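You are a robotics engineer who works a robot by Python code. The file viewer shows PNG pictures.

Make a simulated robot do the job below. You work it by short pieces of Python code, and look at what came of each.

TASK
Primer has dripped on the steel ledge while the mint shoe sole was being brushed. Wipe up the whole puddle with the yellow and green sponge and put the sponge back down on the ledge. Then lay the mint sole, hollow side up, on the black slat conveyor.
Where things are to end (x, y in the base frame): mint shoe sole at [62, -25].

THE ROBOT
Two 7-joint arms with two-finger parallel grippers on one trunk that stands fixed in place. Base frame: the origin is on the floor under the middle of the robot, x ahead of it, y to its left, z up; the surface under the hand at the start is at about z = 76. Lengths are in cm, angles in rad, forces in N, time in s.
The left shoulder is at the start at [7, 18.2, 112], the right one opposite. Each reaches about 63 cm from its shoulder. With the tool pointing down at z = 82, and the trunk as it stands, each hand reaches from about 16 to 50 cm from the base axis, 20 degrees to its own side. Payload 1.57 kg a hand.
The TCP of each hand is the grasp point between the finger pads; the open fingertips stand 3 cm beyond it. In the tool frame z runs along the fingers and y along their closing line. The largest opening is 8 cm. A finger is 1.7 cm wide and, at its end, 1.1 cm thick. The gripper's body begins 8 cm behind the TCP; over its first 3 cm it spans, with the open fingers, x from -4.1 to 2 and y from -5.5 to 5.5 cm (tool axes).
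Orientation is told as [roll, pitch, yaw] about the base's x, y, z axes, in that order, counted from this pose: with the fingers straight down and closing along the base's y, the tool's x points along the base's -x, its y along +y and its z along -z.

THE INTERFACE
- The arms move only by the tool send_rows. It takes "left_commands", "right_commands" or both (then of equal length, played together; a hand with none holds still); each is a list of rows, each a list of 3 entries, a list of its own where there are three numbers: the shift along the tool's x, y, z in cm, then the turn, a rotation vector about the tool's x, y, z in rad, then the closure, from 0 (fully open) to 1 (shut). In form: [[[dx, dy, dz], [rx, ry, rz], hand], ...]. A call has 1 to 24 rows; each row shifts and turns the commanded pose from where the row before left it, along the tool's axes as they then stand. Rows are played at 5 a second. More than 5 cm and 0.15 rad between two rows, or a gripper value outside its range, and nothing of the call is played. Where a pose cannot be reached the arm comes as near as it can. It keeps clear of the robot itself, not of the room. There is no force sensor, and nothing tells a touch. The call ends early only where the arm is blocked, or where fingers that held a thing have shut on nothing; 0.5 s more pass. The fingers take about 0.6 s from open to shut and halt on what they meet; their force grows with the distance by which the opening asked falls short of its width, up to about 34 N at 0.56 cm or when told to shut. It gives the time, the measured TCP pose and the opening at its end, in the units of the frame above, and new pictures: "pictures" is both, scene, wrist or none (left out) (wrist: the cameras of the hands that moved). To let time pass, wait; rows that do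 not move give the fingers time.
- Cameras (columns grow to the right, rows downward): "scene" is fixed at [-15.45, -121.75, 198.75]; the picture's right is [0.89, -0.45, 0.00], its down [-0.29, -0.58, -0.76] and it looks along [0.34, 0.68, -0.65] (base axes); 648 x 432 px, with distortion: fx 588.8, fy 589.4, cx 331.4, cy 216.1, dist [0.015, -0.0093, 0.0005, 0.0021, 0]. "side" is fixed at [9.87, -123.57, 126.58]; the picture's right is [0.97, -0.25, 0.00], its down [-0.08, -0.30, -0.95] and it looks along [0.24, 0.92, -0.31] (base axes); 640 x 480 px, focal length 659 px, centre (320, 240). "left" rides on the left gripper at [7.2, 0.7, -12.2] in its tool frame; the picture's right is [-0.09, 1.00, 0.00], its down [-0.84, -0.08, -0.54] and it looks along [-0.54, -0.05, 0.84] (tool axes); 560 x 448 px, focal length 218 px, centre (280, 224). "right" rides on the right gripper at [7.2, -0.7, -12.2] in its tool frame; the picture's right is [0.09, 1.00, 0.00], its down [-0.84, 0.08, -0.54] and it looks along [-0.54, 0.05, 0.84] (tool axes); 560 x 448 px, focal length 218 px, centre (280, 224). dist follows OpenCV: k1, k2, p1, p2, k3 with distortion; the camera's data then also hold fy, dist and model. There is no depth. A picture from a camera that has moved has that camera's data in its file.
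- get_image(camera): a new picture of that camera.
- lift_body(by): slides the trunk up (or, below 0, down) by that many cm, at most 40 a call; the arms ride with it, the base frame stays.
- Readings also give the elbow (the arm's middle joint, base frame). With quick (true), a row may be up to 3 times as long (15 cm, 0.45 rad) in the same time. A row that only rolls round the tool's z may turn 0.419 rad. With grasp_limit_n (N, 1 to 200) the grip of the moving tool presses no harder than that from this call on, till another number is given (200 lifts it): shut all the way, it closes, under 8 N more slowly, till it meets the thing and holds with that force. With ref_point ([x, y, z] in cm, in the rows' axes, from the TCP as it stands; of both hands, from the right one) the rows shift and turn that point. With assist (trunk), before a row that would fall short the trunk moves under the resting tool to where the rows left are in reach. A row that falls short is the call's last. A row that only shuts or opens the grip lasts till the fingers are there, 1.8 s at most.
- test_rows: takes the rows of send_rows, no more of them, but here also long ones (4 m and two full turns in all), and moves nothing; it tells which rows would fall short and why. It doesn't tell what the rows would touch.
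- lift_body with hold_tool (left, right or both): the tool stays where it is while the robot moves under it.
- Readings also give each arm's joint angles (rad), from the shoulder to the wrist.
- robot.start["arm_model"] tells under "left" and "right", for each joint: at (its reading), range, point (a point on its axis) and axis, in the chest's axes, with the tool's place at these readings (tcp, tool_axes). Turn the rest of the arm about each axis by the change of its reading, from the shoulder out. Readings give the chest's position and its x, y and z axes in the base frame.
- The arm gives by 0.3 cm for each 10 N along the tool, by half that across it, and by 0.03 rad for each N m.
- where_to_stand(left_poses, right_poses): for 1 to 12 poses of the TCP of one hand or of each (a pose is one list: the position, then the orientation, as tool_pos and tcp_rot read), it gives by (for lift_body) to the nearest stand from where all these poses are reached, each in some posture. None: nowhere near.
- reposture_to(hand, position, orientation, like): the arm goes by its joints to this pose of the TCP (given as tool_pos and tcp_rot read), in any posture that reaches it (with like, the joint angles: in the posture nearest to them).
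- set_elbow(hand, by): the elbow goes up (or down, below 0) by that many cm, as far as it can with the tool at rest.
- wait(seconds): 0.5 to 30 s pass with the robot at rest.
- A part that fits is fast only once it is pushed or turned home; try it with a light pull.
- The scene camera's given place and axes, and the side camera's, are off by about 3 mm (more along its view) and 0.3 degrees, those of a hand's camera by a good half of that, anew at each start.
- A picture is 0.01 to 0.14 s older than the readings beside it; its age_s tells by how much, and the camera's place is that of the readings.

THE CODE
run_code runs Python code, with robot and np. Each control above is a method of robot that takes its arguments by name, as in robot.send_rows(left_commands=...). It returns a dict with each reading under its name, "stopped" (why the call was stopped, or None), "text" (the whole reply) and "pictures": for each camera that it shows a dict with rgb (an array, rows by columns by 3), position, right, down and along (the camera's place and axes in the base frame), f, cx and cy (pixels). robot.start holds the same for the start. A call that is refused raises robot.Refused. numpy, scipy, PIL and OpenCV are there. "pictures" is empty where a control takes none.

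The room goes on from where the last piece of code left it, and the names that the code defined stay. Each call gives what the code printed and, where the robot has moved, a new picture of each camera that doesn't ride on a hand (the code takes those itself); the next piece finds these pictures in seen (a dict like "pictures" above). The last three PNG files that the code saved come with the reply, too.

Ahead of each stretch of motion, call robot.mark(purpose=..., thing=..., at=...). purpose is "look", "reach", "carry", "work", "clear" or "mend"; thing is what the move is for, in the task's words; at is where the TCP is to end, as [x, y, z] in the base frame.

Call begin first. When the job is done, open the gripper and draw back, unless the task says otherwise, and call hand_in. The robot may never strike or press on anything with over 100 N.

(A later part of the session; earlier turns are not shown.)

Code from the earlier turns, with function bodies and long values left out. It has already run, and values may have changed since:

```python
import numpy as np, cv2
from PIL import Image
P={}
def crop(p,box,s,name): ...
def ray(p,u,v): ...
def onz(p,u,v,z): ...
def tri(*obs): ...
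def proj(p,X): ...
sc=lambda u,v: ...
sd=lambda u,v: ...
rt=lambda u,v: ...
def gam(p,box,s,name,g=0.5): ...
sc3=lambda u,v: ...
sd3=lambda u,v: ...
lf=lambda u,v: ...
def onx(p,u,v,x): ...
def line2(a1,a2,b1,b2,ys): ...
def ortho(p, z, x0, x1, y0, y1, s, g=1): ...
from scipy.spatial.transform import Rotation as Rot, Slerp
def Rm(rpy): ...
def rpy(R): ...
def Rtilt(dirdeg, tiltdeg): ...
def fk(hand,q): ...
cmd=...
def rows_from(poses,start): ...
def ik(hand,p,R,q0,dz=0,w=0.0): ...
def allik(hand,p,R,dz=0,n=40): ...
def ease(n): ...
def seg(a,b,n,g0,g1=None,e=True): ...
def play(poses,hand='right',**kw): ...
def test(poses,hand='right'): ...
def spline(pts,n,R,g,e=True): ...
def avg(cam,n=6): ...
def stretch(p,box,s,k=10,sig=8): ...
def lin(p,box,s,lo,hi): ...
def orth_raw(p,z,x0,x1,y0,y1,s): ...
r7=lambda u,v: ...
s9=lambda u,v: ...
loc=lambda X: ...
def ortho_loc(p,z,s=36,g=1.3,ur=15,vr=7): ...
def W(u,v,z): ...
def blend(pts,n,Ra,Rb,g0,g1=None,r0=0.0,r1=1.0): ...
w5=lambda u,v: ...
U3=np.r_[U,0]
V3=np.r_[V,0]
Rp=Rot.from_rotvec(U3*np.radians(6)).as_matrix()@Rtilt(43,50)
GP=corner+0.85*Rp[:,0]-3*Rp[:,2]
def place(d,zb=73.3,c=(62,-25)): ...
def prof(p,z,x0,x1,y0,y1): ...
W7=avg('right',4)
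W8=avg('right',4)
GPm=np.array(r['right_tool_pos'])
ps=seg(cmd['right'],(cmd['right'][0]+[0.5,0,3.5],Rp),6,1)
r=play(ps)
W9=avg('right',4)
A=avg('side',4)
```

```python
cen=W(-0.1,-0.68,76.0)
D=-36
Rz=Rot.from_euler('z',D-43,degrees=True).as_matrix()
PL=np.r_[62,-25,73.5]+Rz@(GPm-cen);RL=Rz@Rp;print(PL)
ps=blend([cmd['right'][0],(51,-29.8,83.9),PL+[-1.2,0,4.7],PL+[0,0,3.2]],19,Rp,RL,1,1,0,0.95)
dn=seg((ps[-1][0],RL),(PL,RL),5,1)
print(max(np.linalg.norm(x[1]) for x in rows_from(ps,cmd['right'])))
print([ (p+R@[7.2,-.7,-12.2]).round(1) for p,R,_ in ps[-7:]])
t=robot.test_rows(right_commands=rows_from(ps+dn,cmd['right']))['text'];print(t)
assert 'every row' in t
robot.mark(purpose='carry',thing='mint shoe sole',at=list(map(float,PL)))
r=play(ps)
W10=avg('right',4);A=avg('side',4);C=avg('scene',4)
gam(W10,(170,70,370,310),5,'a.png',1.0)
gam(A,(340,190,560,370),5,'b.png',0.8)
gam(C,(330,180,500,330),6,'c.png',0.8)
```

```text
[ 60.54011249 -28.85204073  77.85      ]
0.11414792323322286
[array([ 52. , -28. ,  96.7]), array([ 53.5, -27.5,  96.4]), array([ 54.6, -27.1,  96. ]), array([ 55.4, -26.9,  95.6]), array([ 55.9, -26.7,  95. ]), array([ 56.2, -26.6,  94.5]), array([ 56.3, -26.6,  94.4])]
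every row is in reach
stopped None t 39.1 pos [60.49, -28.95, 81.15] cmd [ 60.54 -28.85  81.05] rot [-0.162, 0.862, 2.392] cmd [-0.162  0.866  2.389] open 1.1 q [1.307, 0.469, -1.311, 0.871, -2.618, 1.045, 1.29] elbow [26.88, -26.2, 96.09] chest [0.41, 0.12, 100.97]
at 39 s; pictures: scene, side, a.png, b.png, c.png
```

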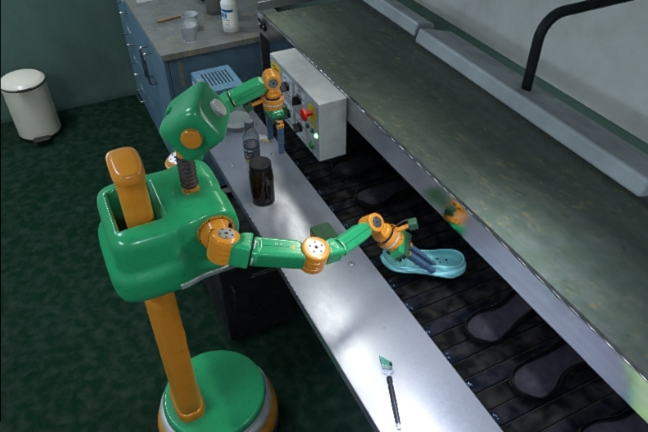

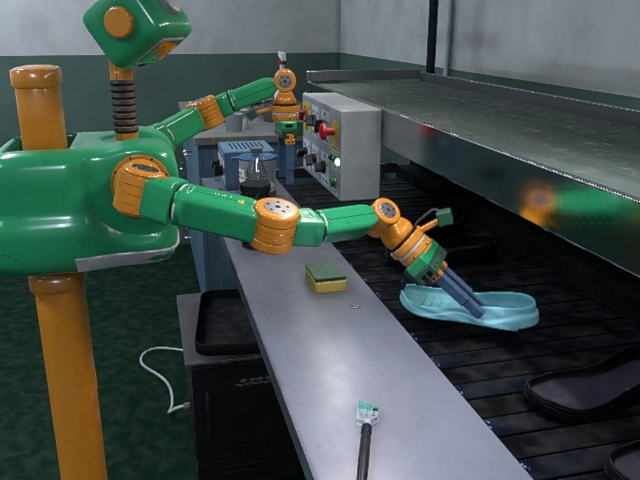

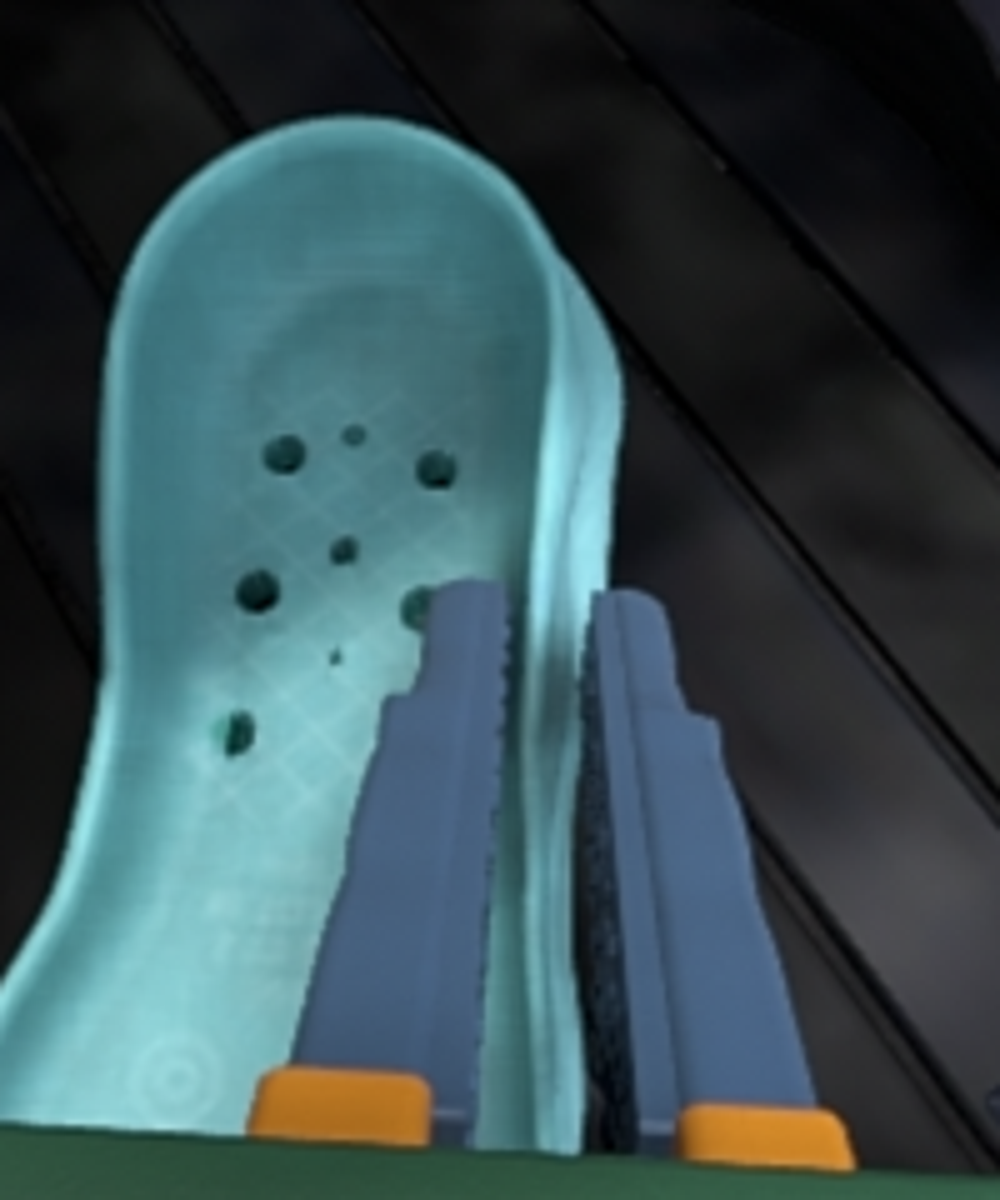

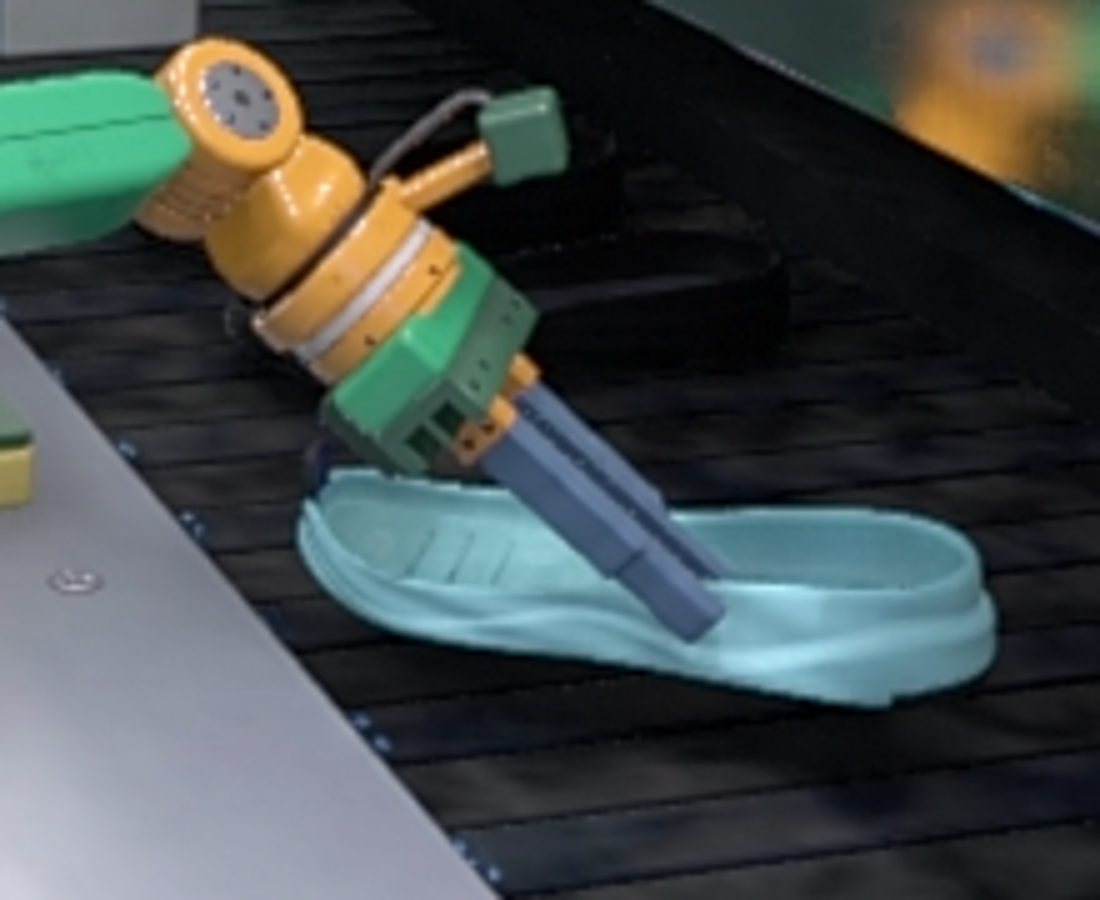

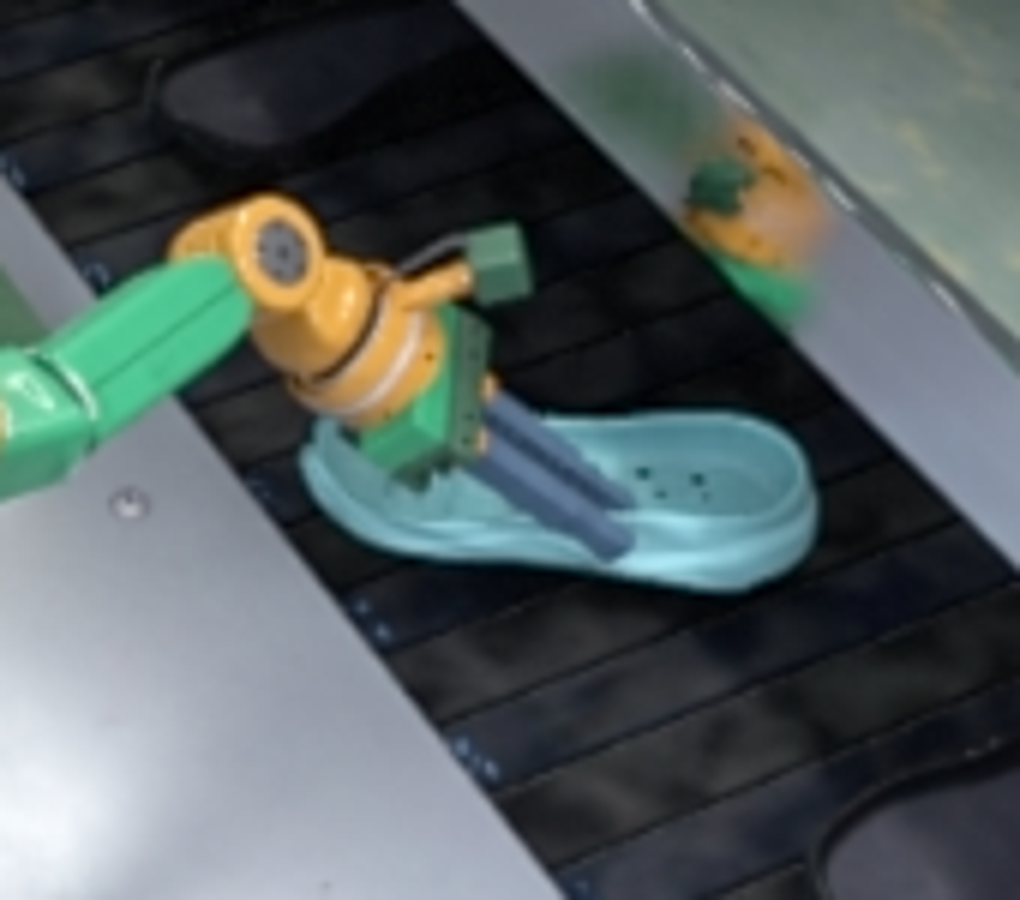

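```python
s5=lambda u,v:(A,340+(u+.5)/5-.5,190+(v+.5)/5-.5)
c6=lambda u,v:(C,330+(u+.5)/6-.5,180+(v+.5)/6-.5)
print('toe',tri(s5(308,500),c6(308,448)),'heel',tri(s5(997,625),c6(819,505)))
PL2=PL+[0.1,0,-0.08]
r=play(seg(cmd['right'],(PL2,RL),7,1))
W11=avg('right',4);A=avg('side',4);C=avg('scene',4)
gam(W11,(170,70,370,310),5,'a.png',1.0)
gam(A,(340,210,560,390),5,'b.png',0.55)
```

```text
toe (array([ 51.99, -19.21,  80.18]), [0.07, 0.07]) heel (array([ 72.57, -32.11,  78.61]), [0.06, 0.06])
stopped None t 41.1 pos [60.57, -28.82, 77.95] cmd [ 60.64 -28.85  77.77] rot [-0.163, 0.863, 2.393] cmd [-0.162  0.866  2.389] open 1.1 q [1.281, 0.415, -1.419, 0.749, -2.595, 0.927, 1.356] elbow [26.95, -24.95, 95.43] chest [0.28, 0.1, 100.96]
at 41 s; pictures: scene, side, a.png, b.png
```

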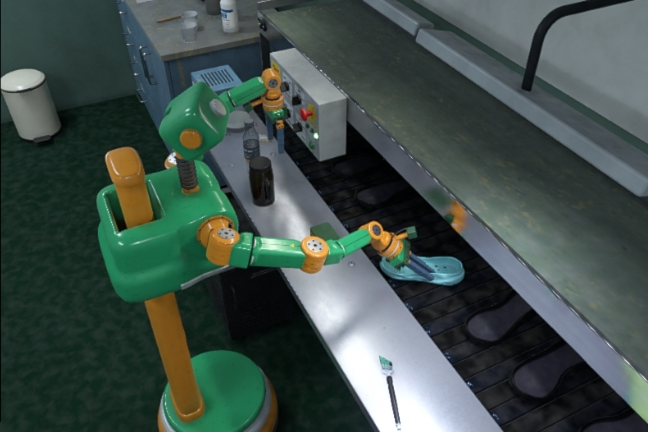

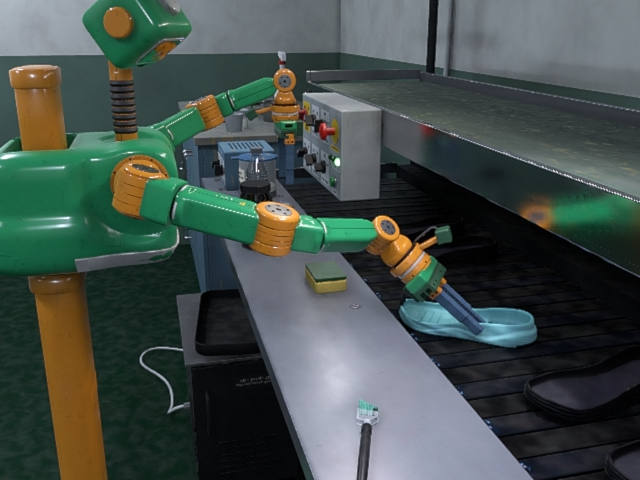

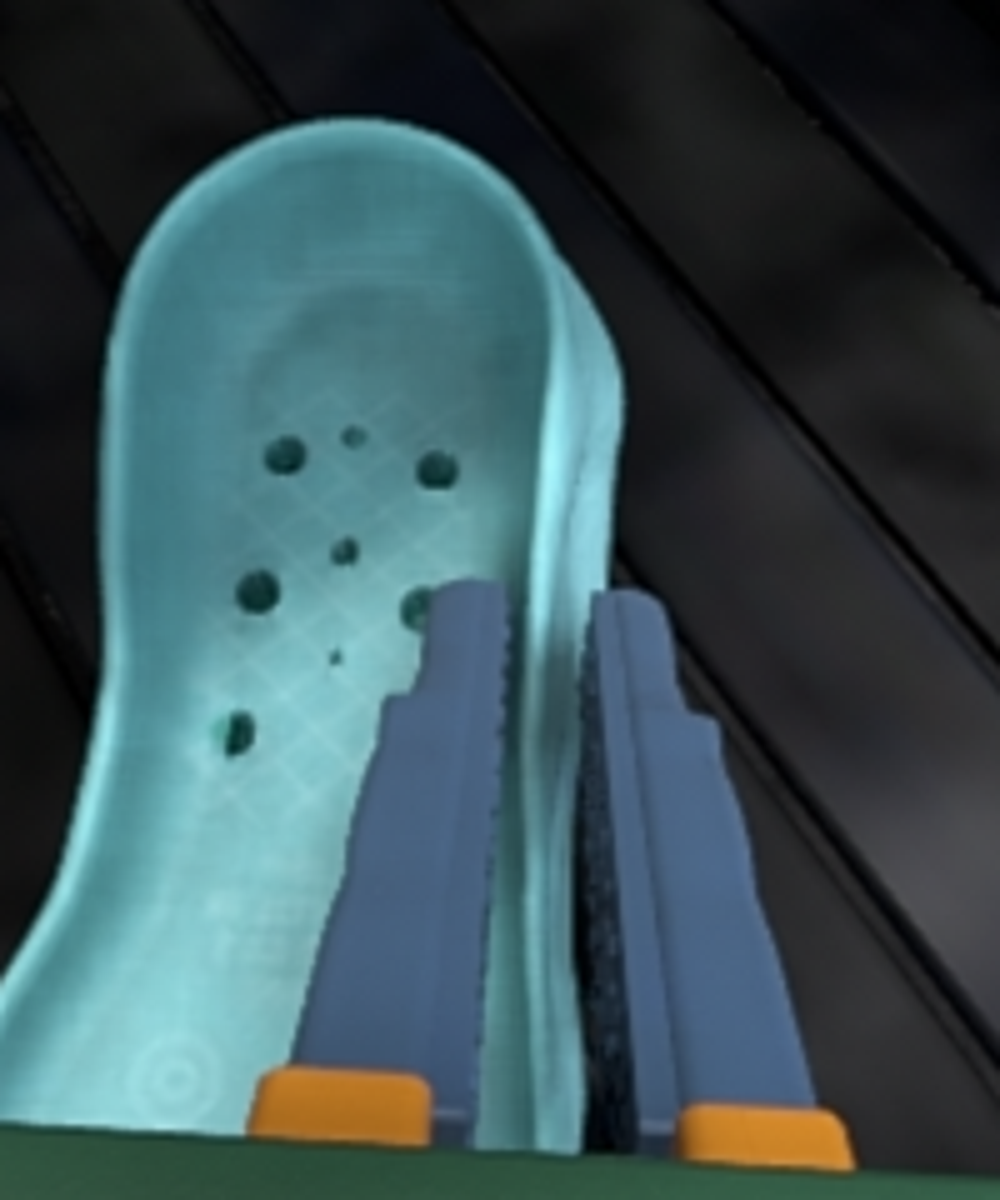

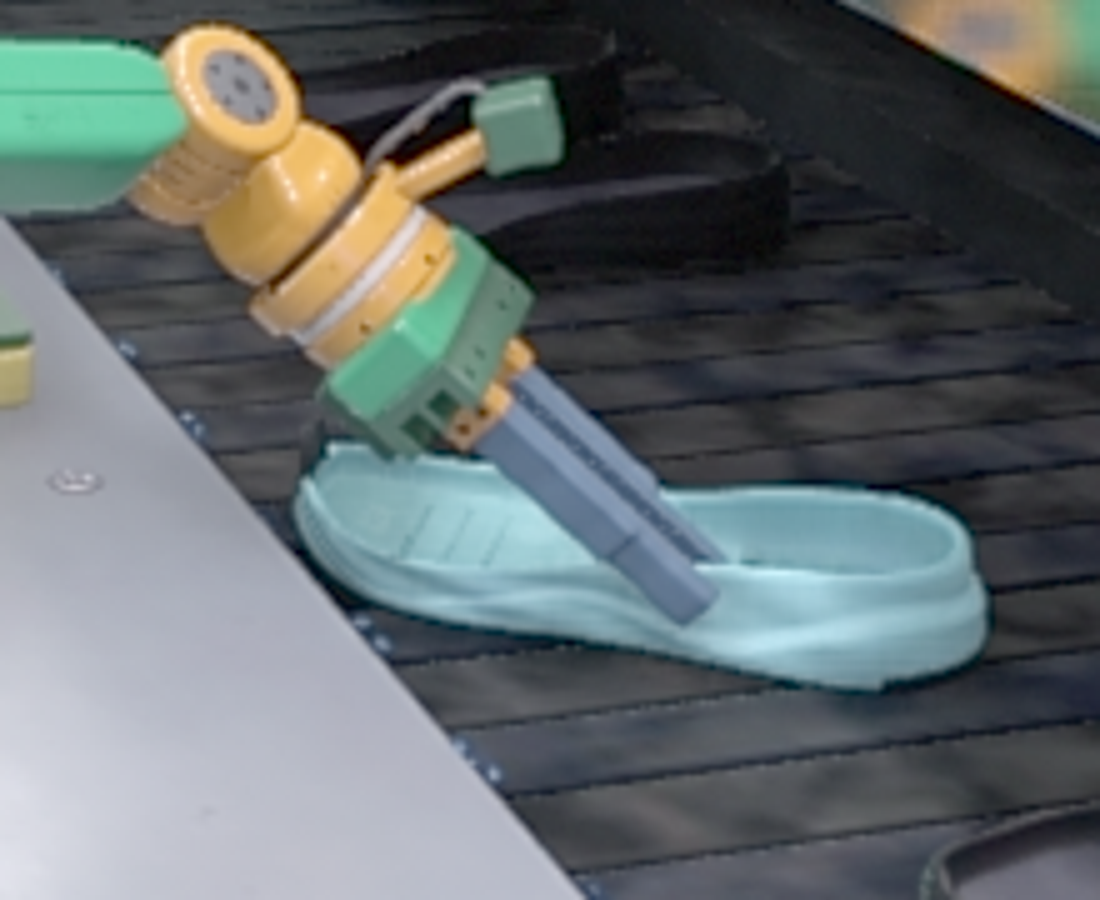

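```python
END=np.array([47.5,-28,89.])
ps=blend([PL2,PL2+[-1.6,0.9,3.0],PL2+[-6,1.2,7.5],END],11,RL,RL,0.58,0.0,0.35,0.9)
t=robot.test_rows(right_commands=rows_from(ps,cmd['right']))['text'];print(t)
assert 'every row' in t
robot.mark(purpose='clear',thing='mint shoe sole',at=list(END))
r=play([(PL2,RL,0.58)],pictures='wrist')
W12=r['pictures']['right']
assert r['right_opening']>3
r=play(ps)
W13=avg('right',4);A=avg('side',6);C=avg('scene',6)
u8=lambda p:dict(p,rgb=p['rgb'].astype(np.uint8))
Image.fromarray(np.hstack([ortho(u8(W13),76.0,45,80,-42,-8,16,0.7),ortho(u8(C),76.0,45,80,-42,-8,16,0.7)])).save('a.png')
gam(W13,(0,0,560,448),2,'b.png',0.8)
top=np.hstack([np.clip(3*np.abs(C['rgb']-P['scene']['rgb'])[:,:640],0,255),np.clip(3*np.abs(A['rgb']-P['side']['rgb'])[48:],0,255)]).astype(np.uint8)
bot=np.array(lin(A,(240,270,400,345),8,100,175))
Image.fromarray(np.vstack([top,bot])).save('c.png')
```

```text
every row is in reach
stopped None t 41.7 pos [60.81, -28.92, 77.87] cmd [ 60.64 -28.85  77.77] rot [-0.162, 0.862, 2.395] cmd [-0.162  0.866  2.389] open 3.4 q [1.283, 0.412, -1.419, 0.74, -2.595, 0.925, 1.353] elbow [27.12, -25.01, 95.46] chest [0.39, -0.01, 100.96]
stopped None t 44.4 pos [47.29, -28.04, 89.22] cmd [ 47.5 -28.   89. ] rot [-0.169, 0.864, 2.382] cmd [-0.162  0.866  2.389] open 7.77 q [1.408, 0.997, -1.297, 2.012, -2.475, 1.651, 1.573] elbow [20.47, -35.63, 99.42] chest [0.29, 0.05, 100.95]
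at 44 s; pictures: scene, side, a.png, b.png, c.png
```

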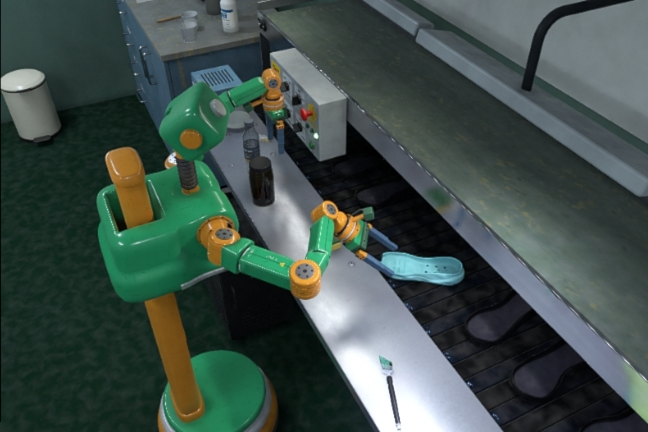

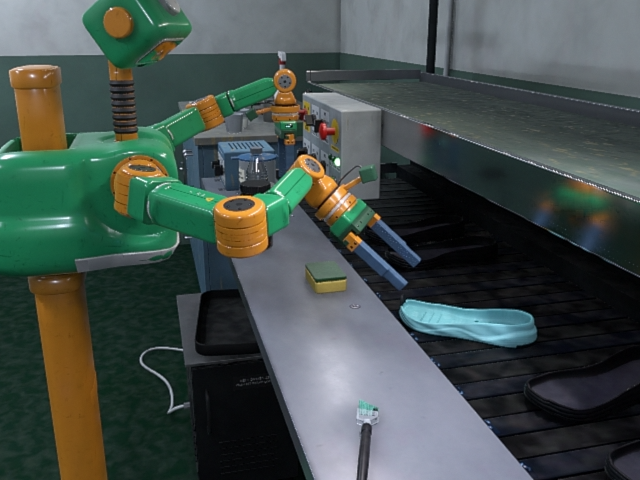

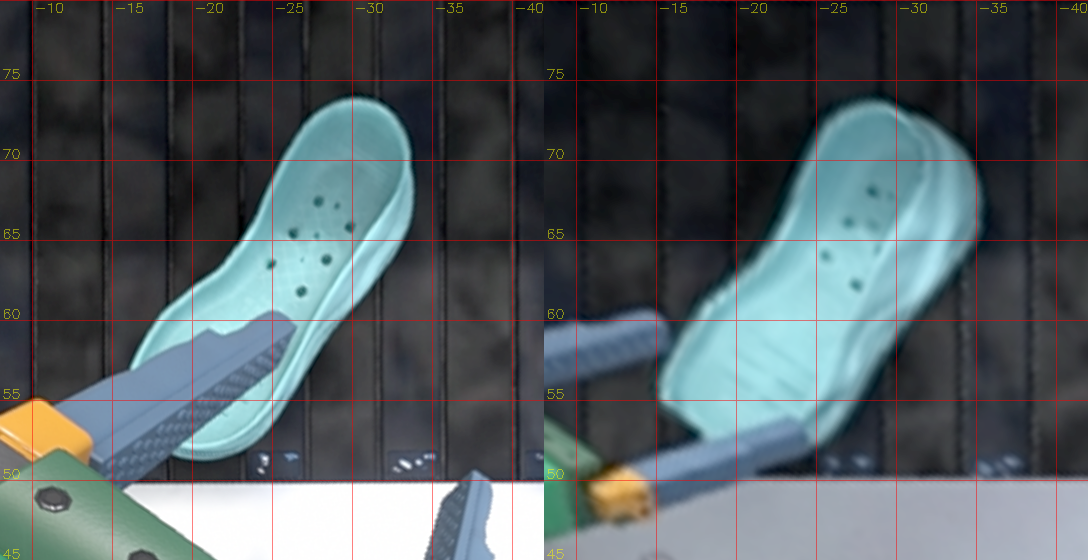

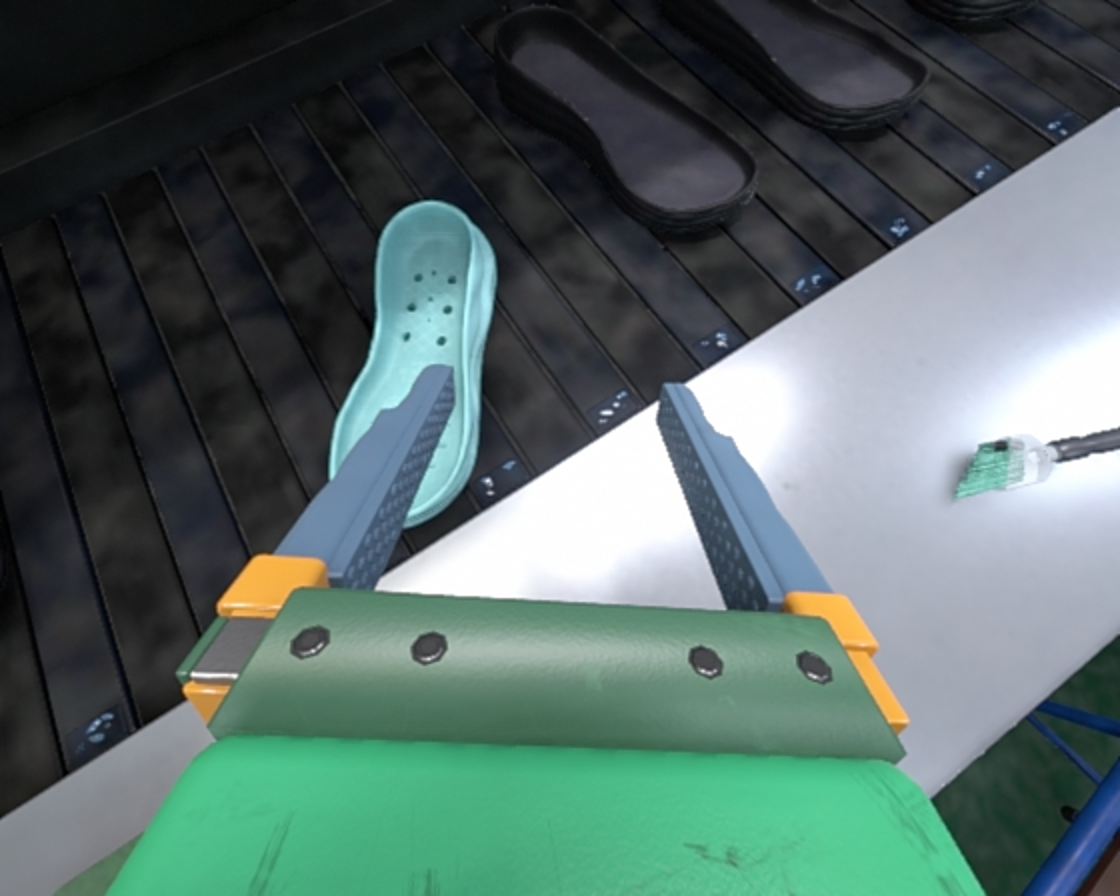

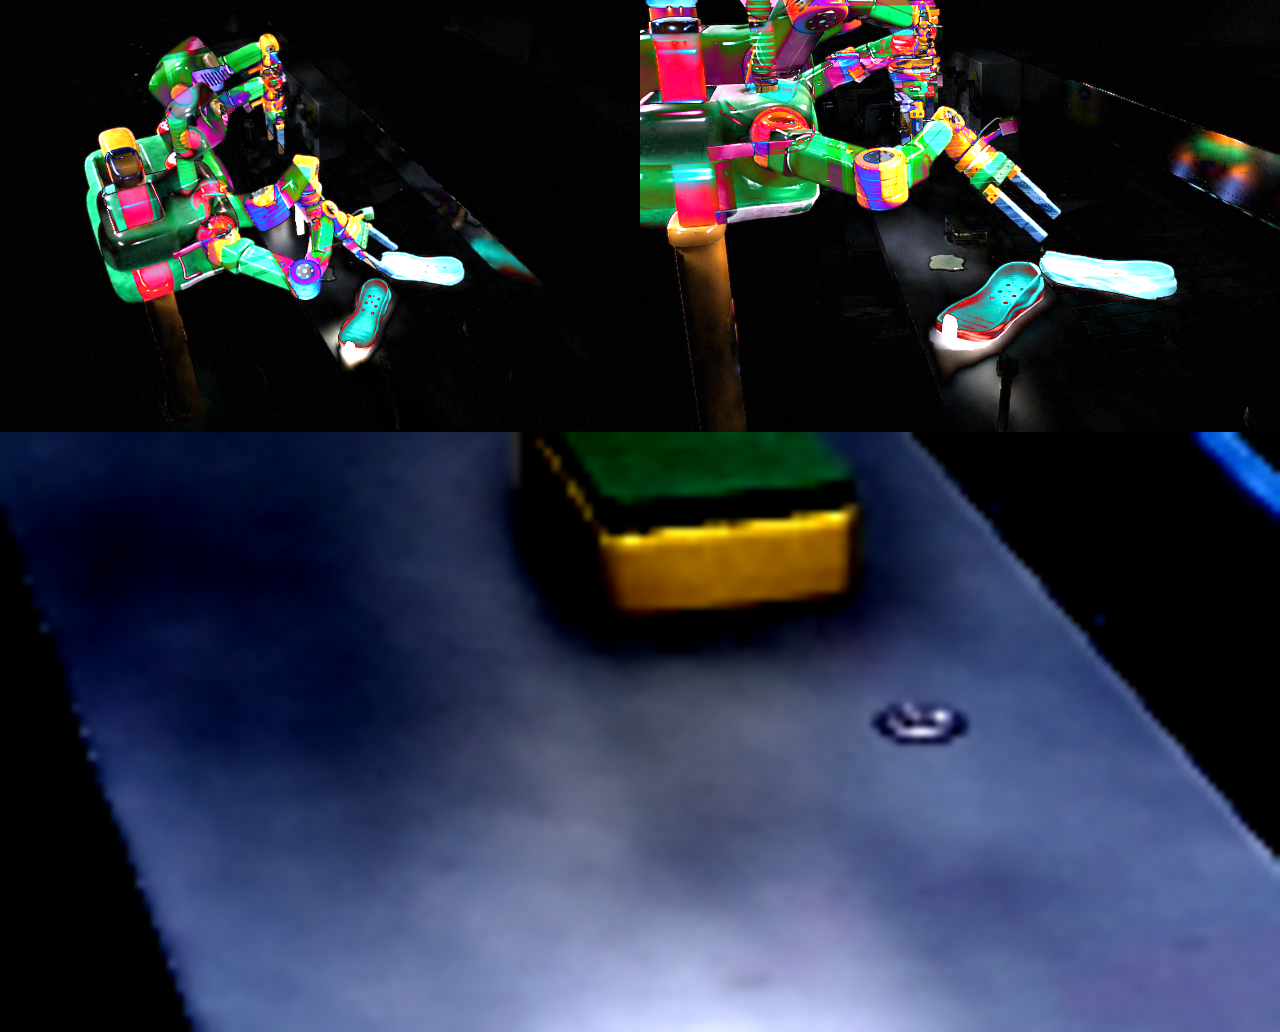

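Request:
hand_in()

```text
Handed in.
```

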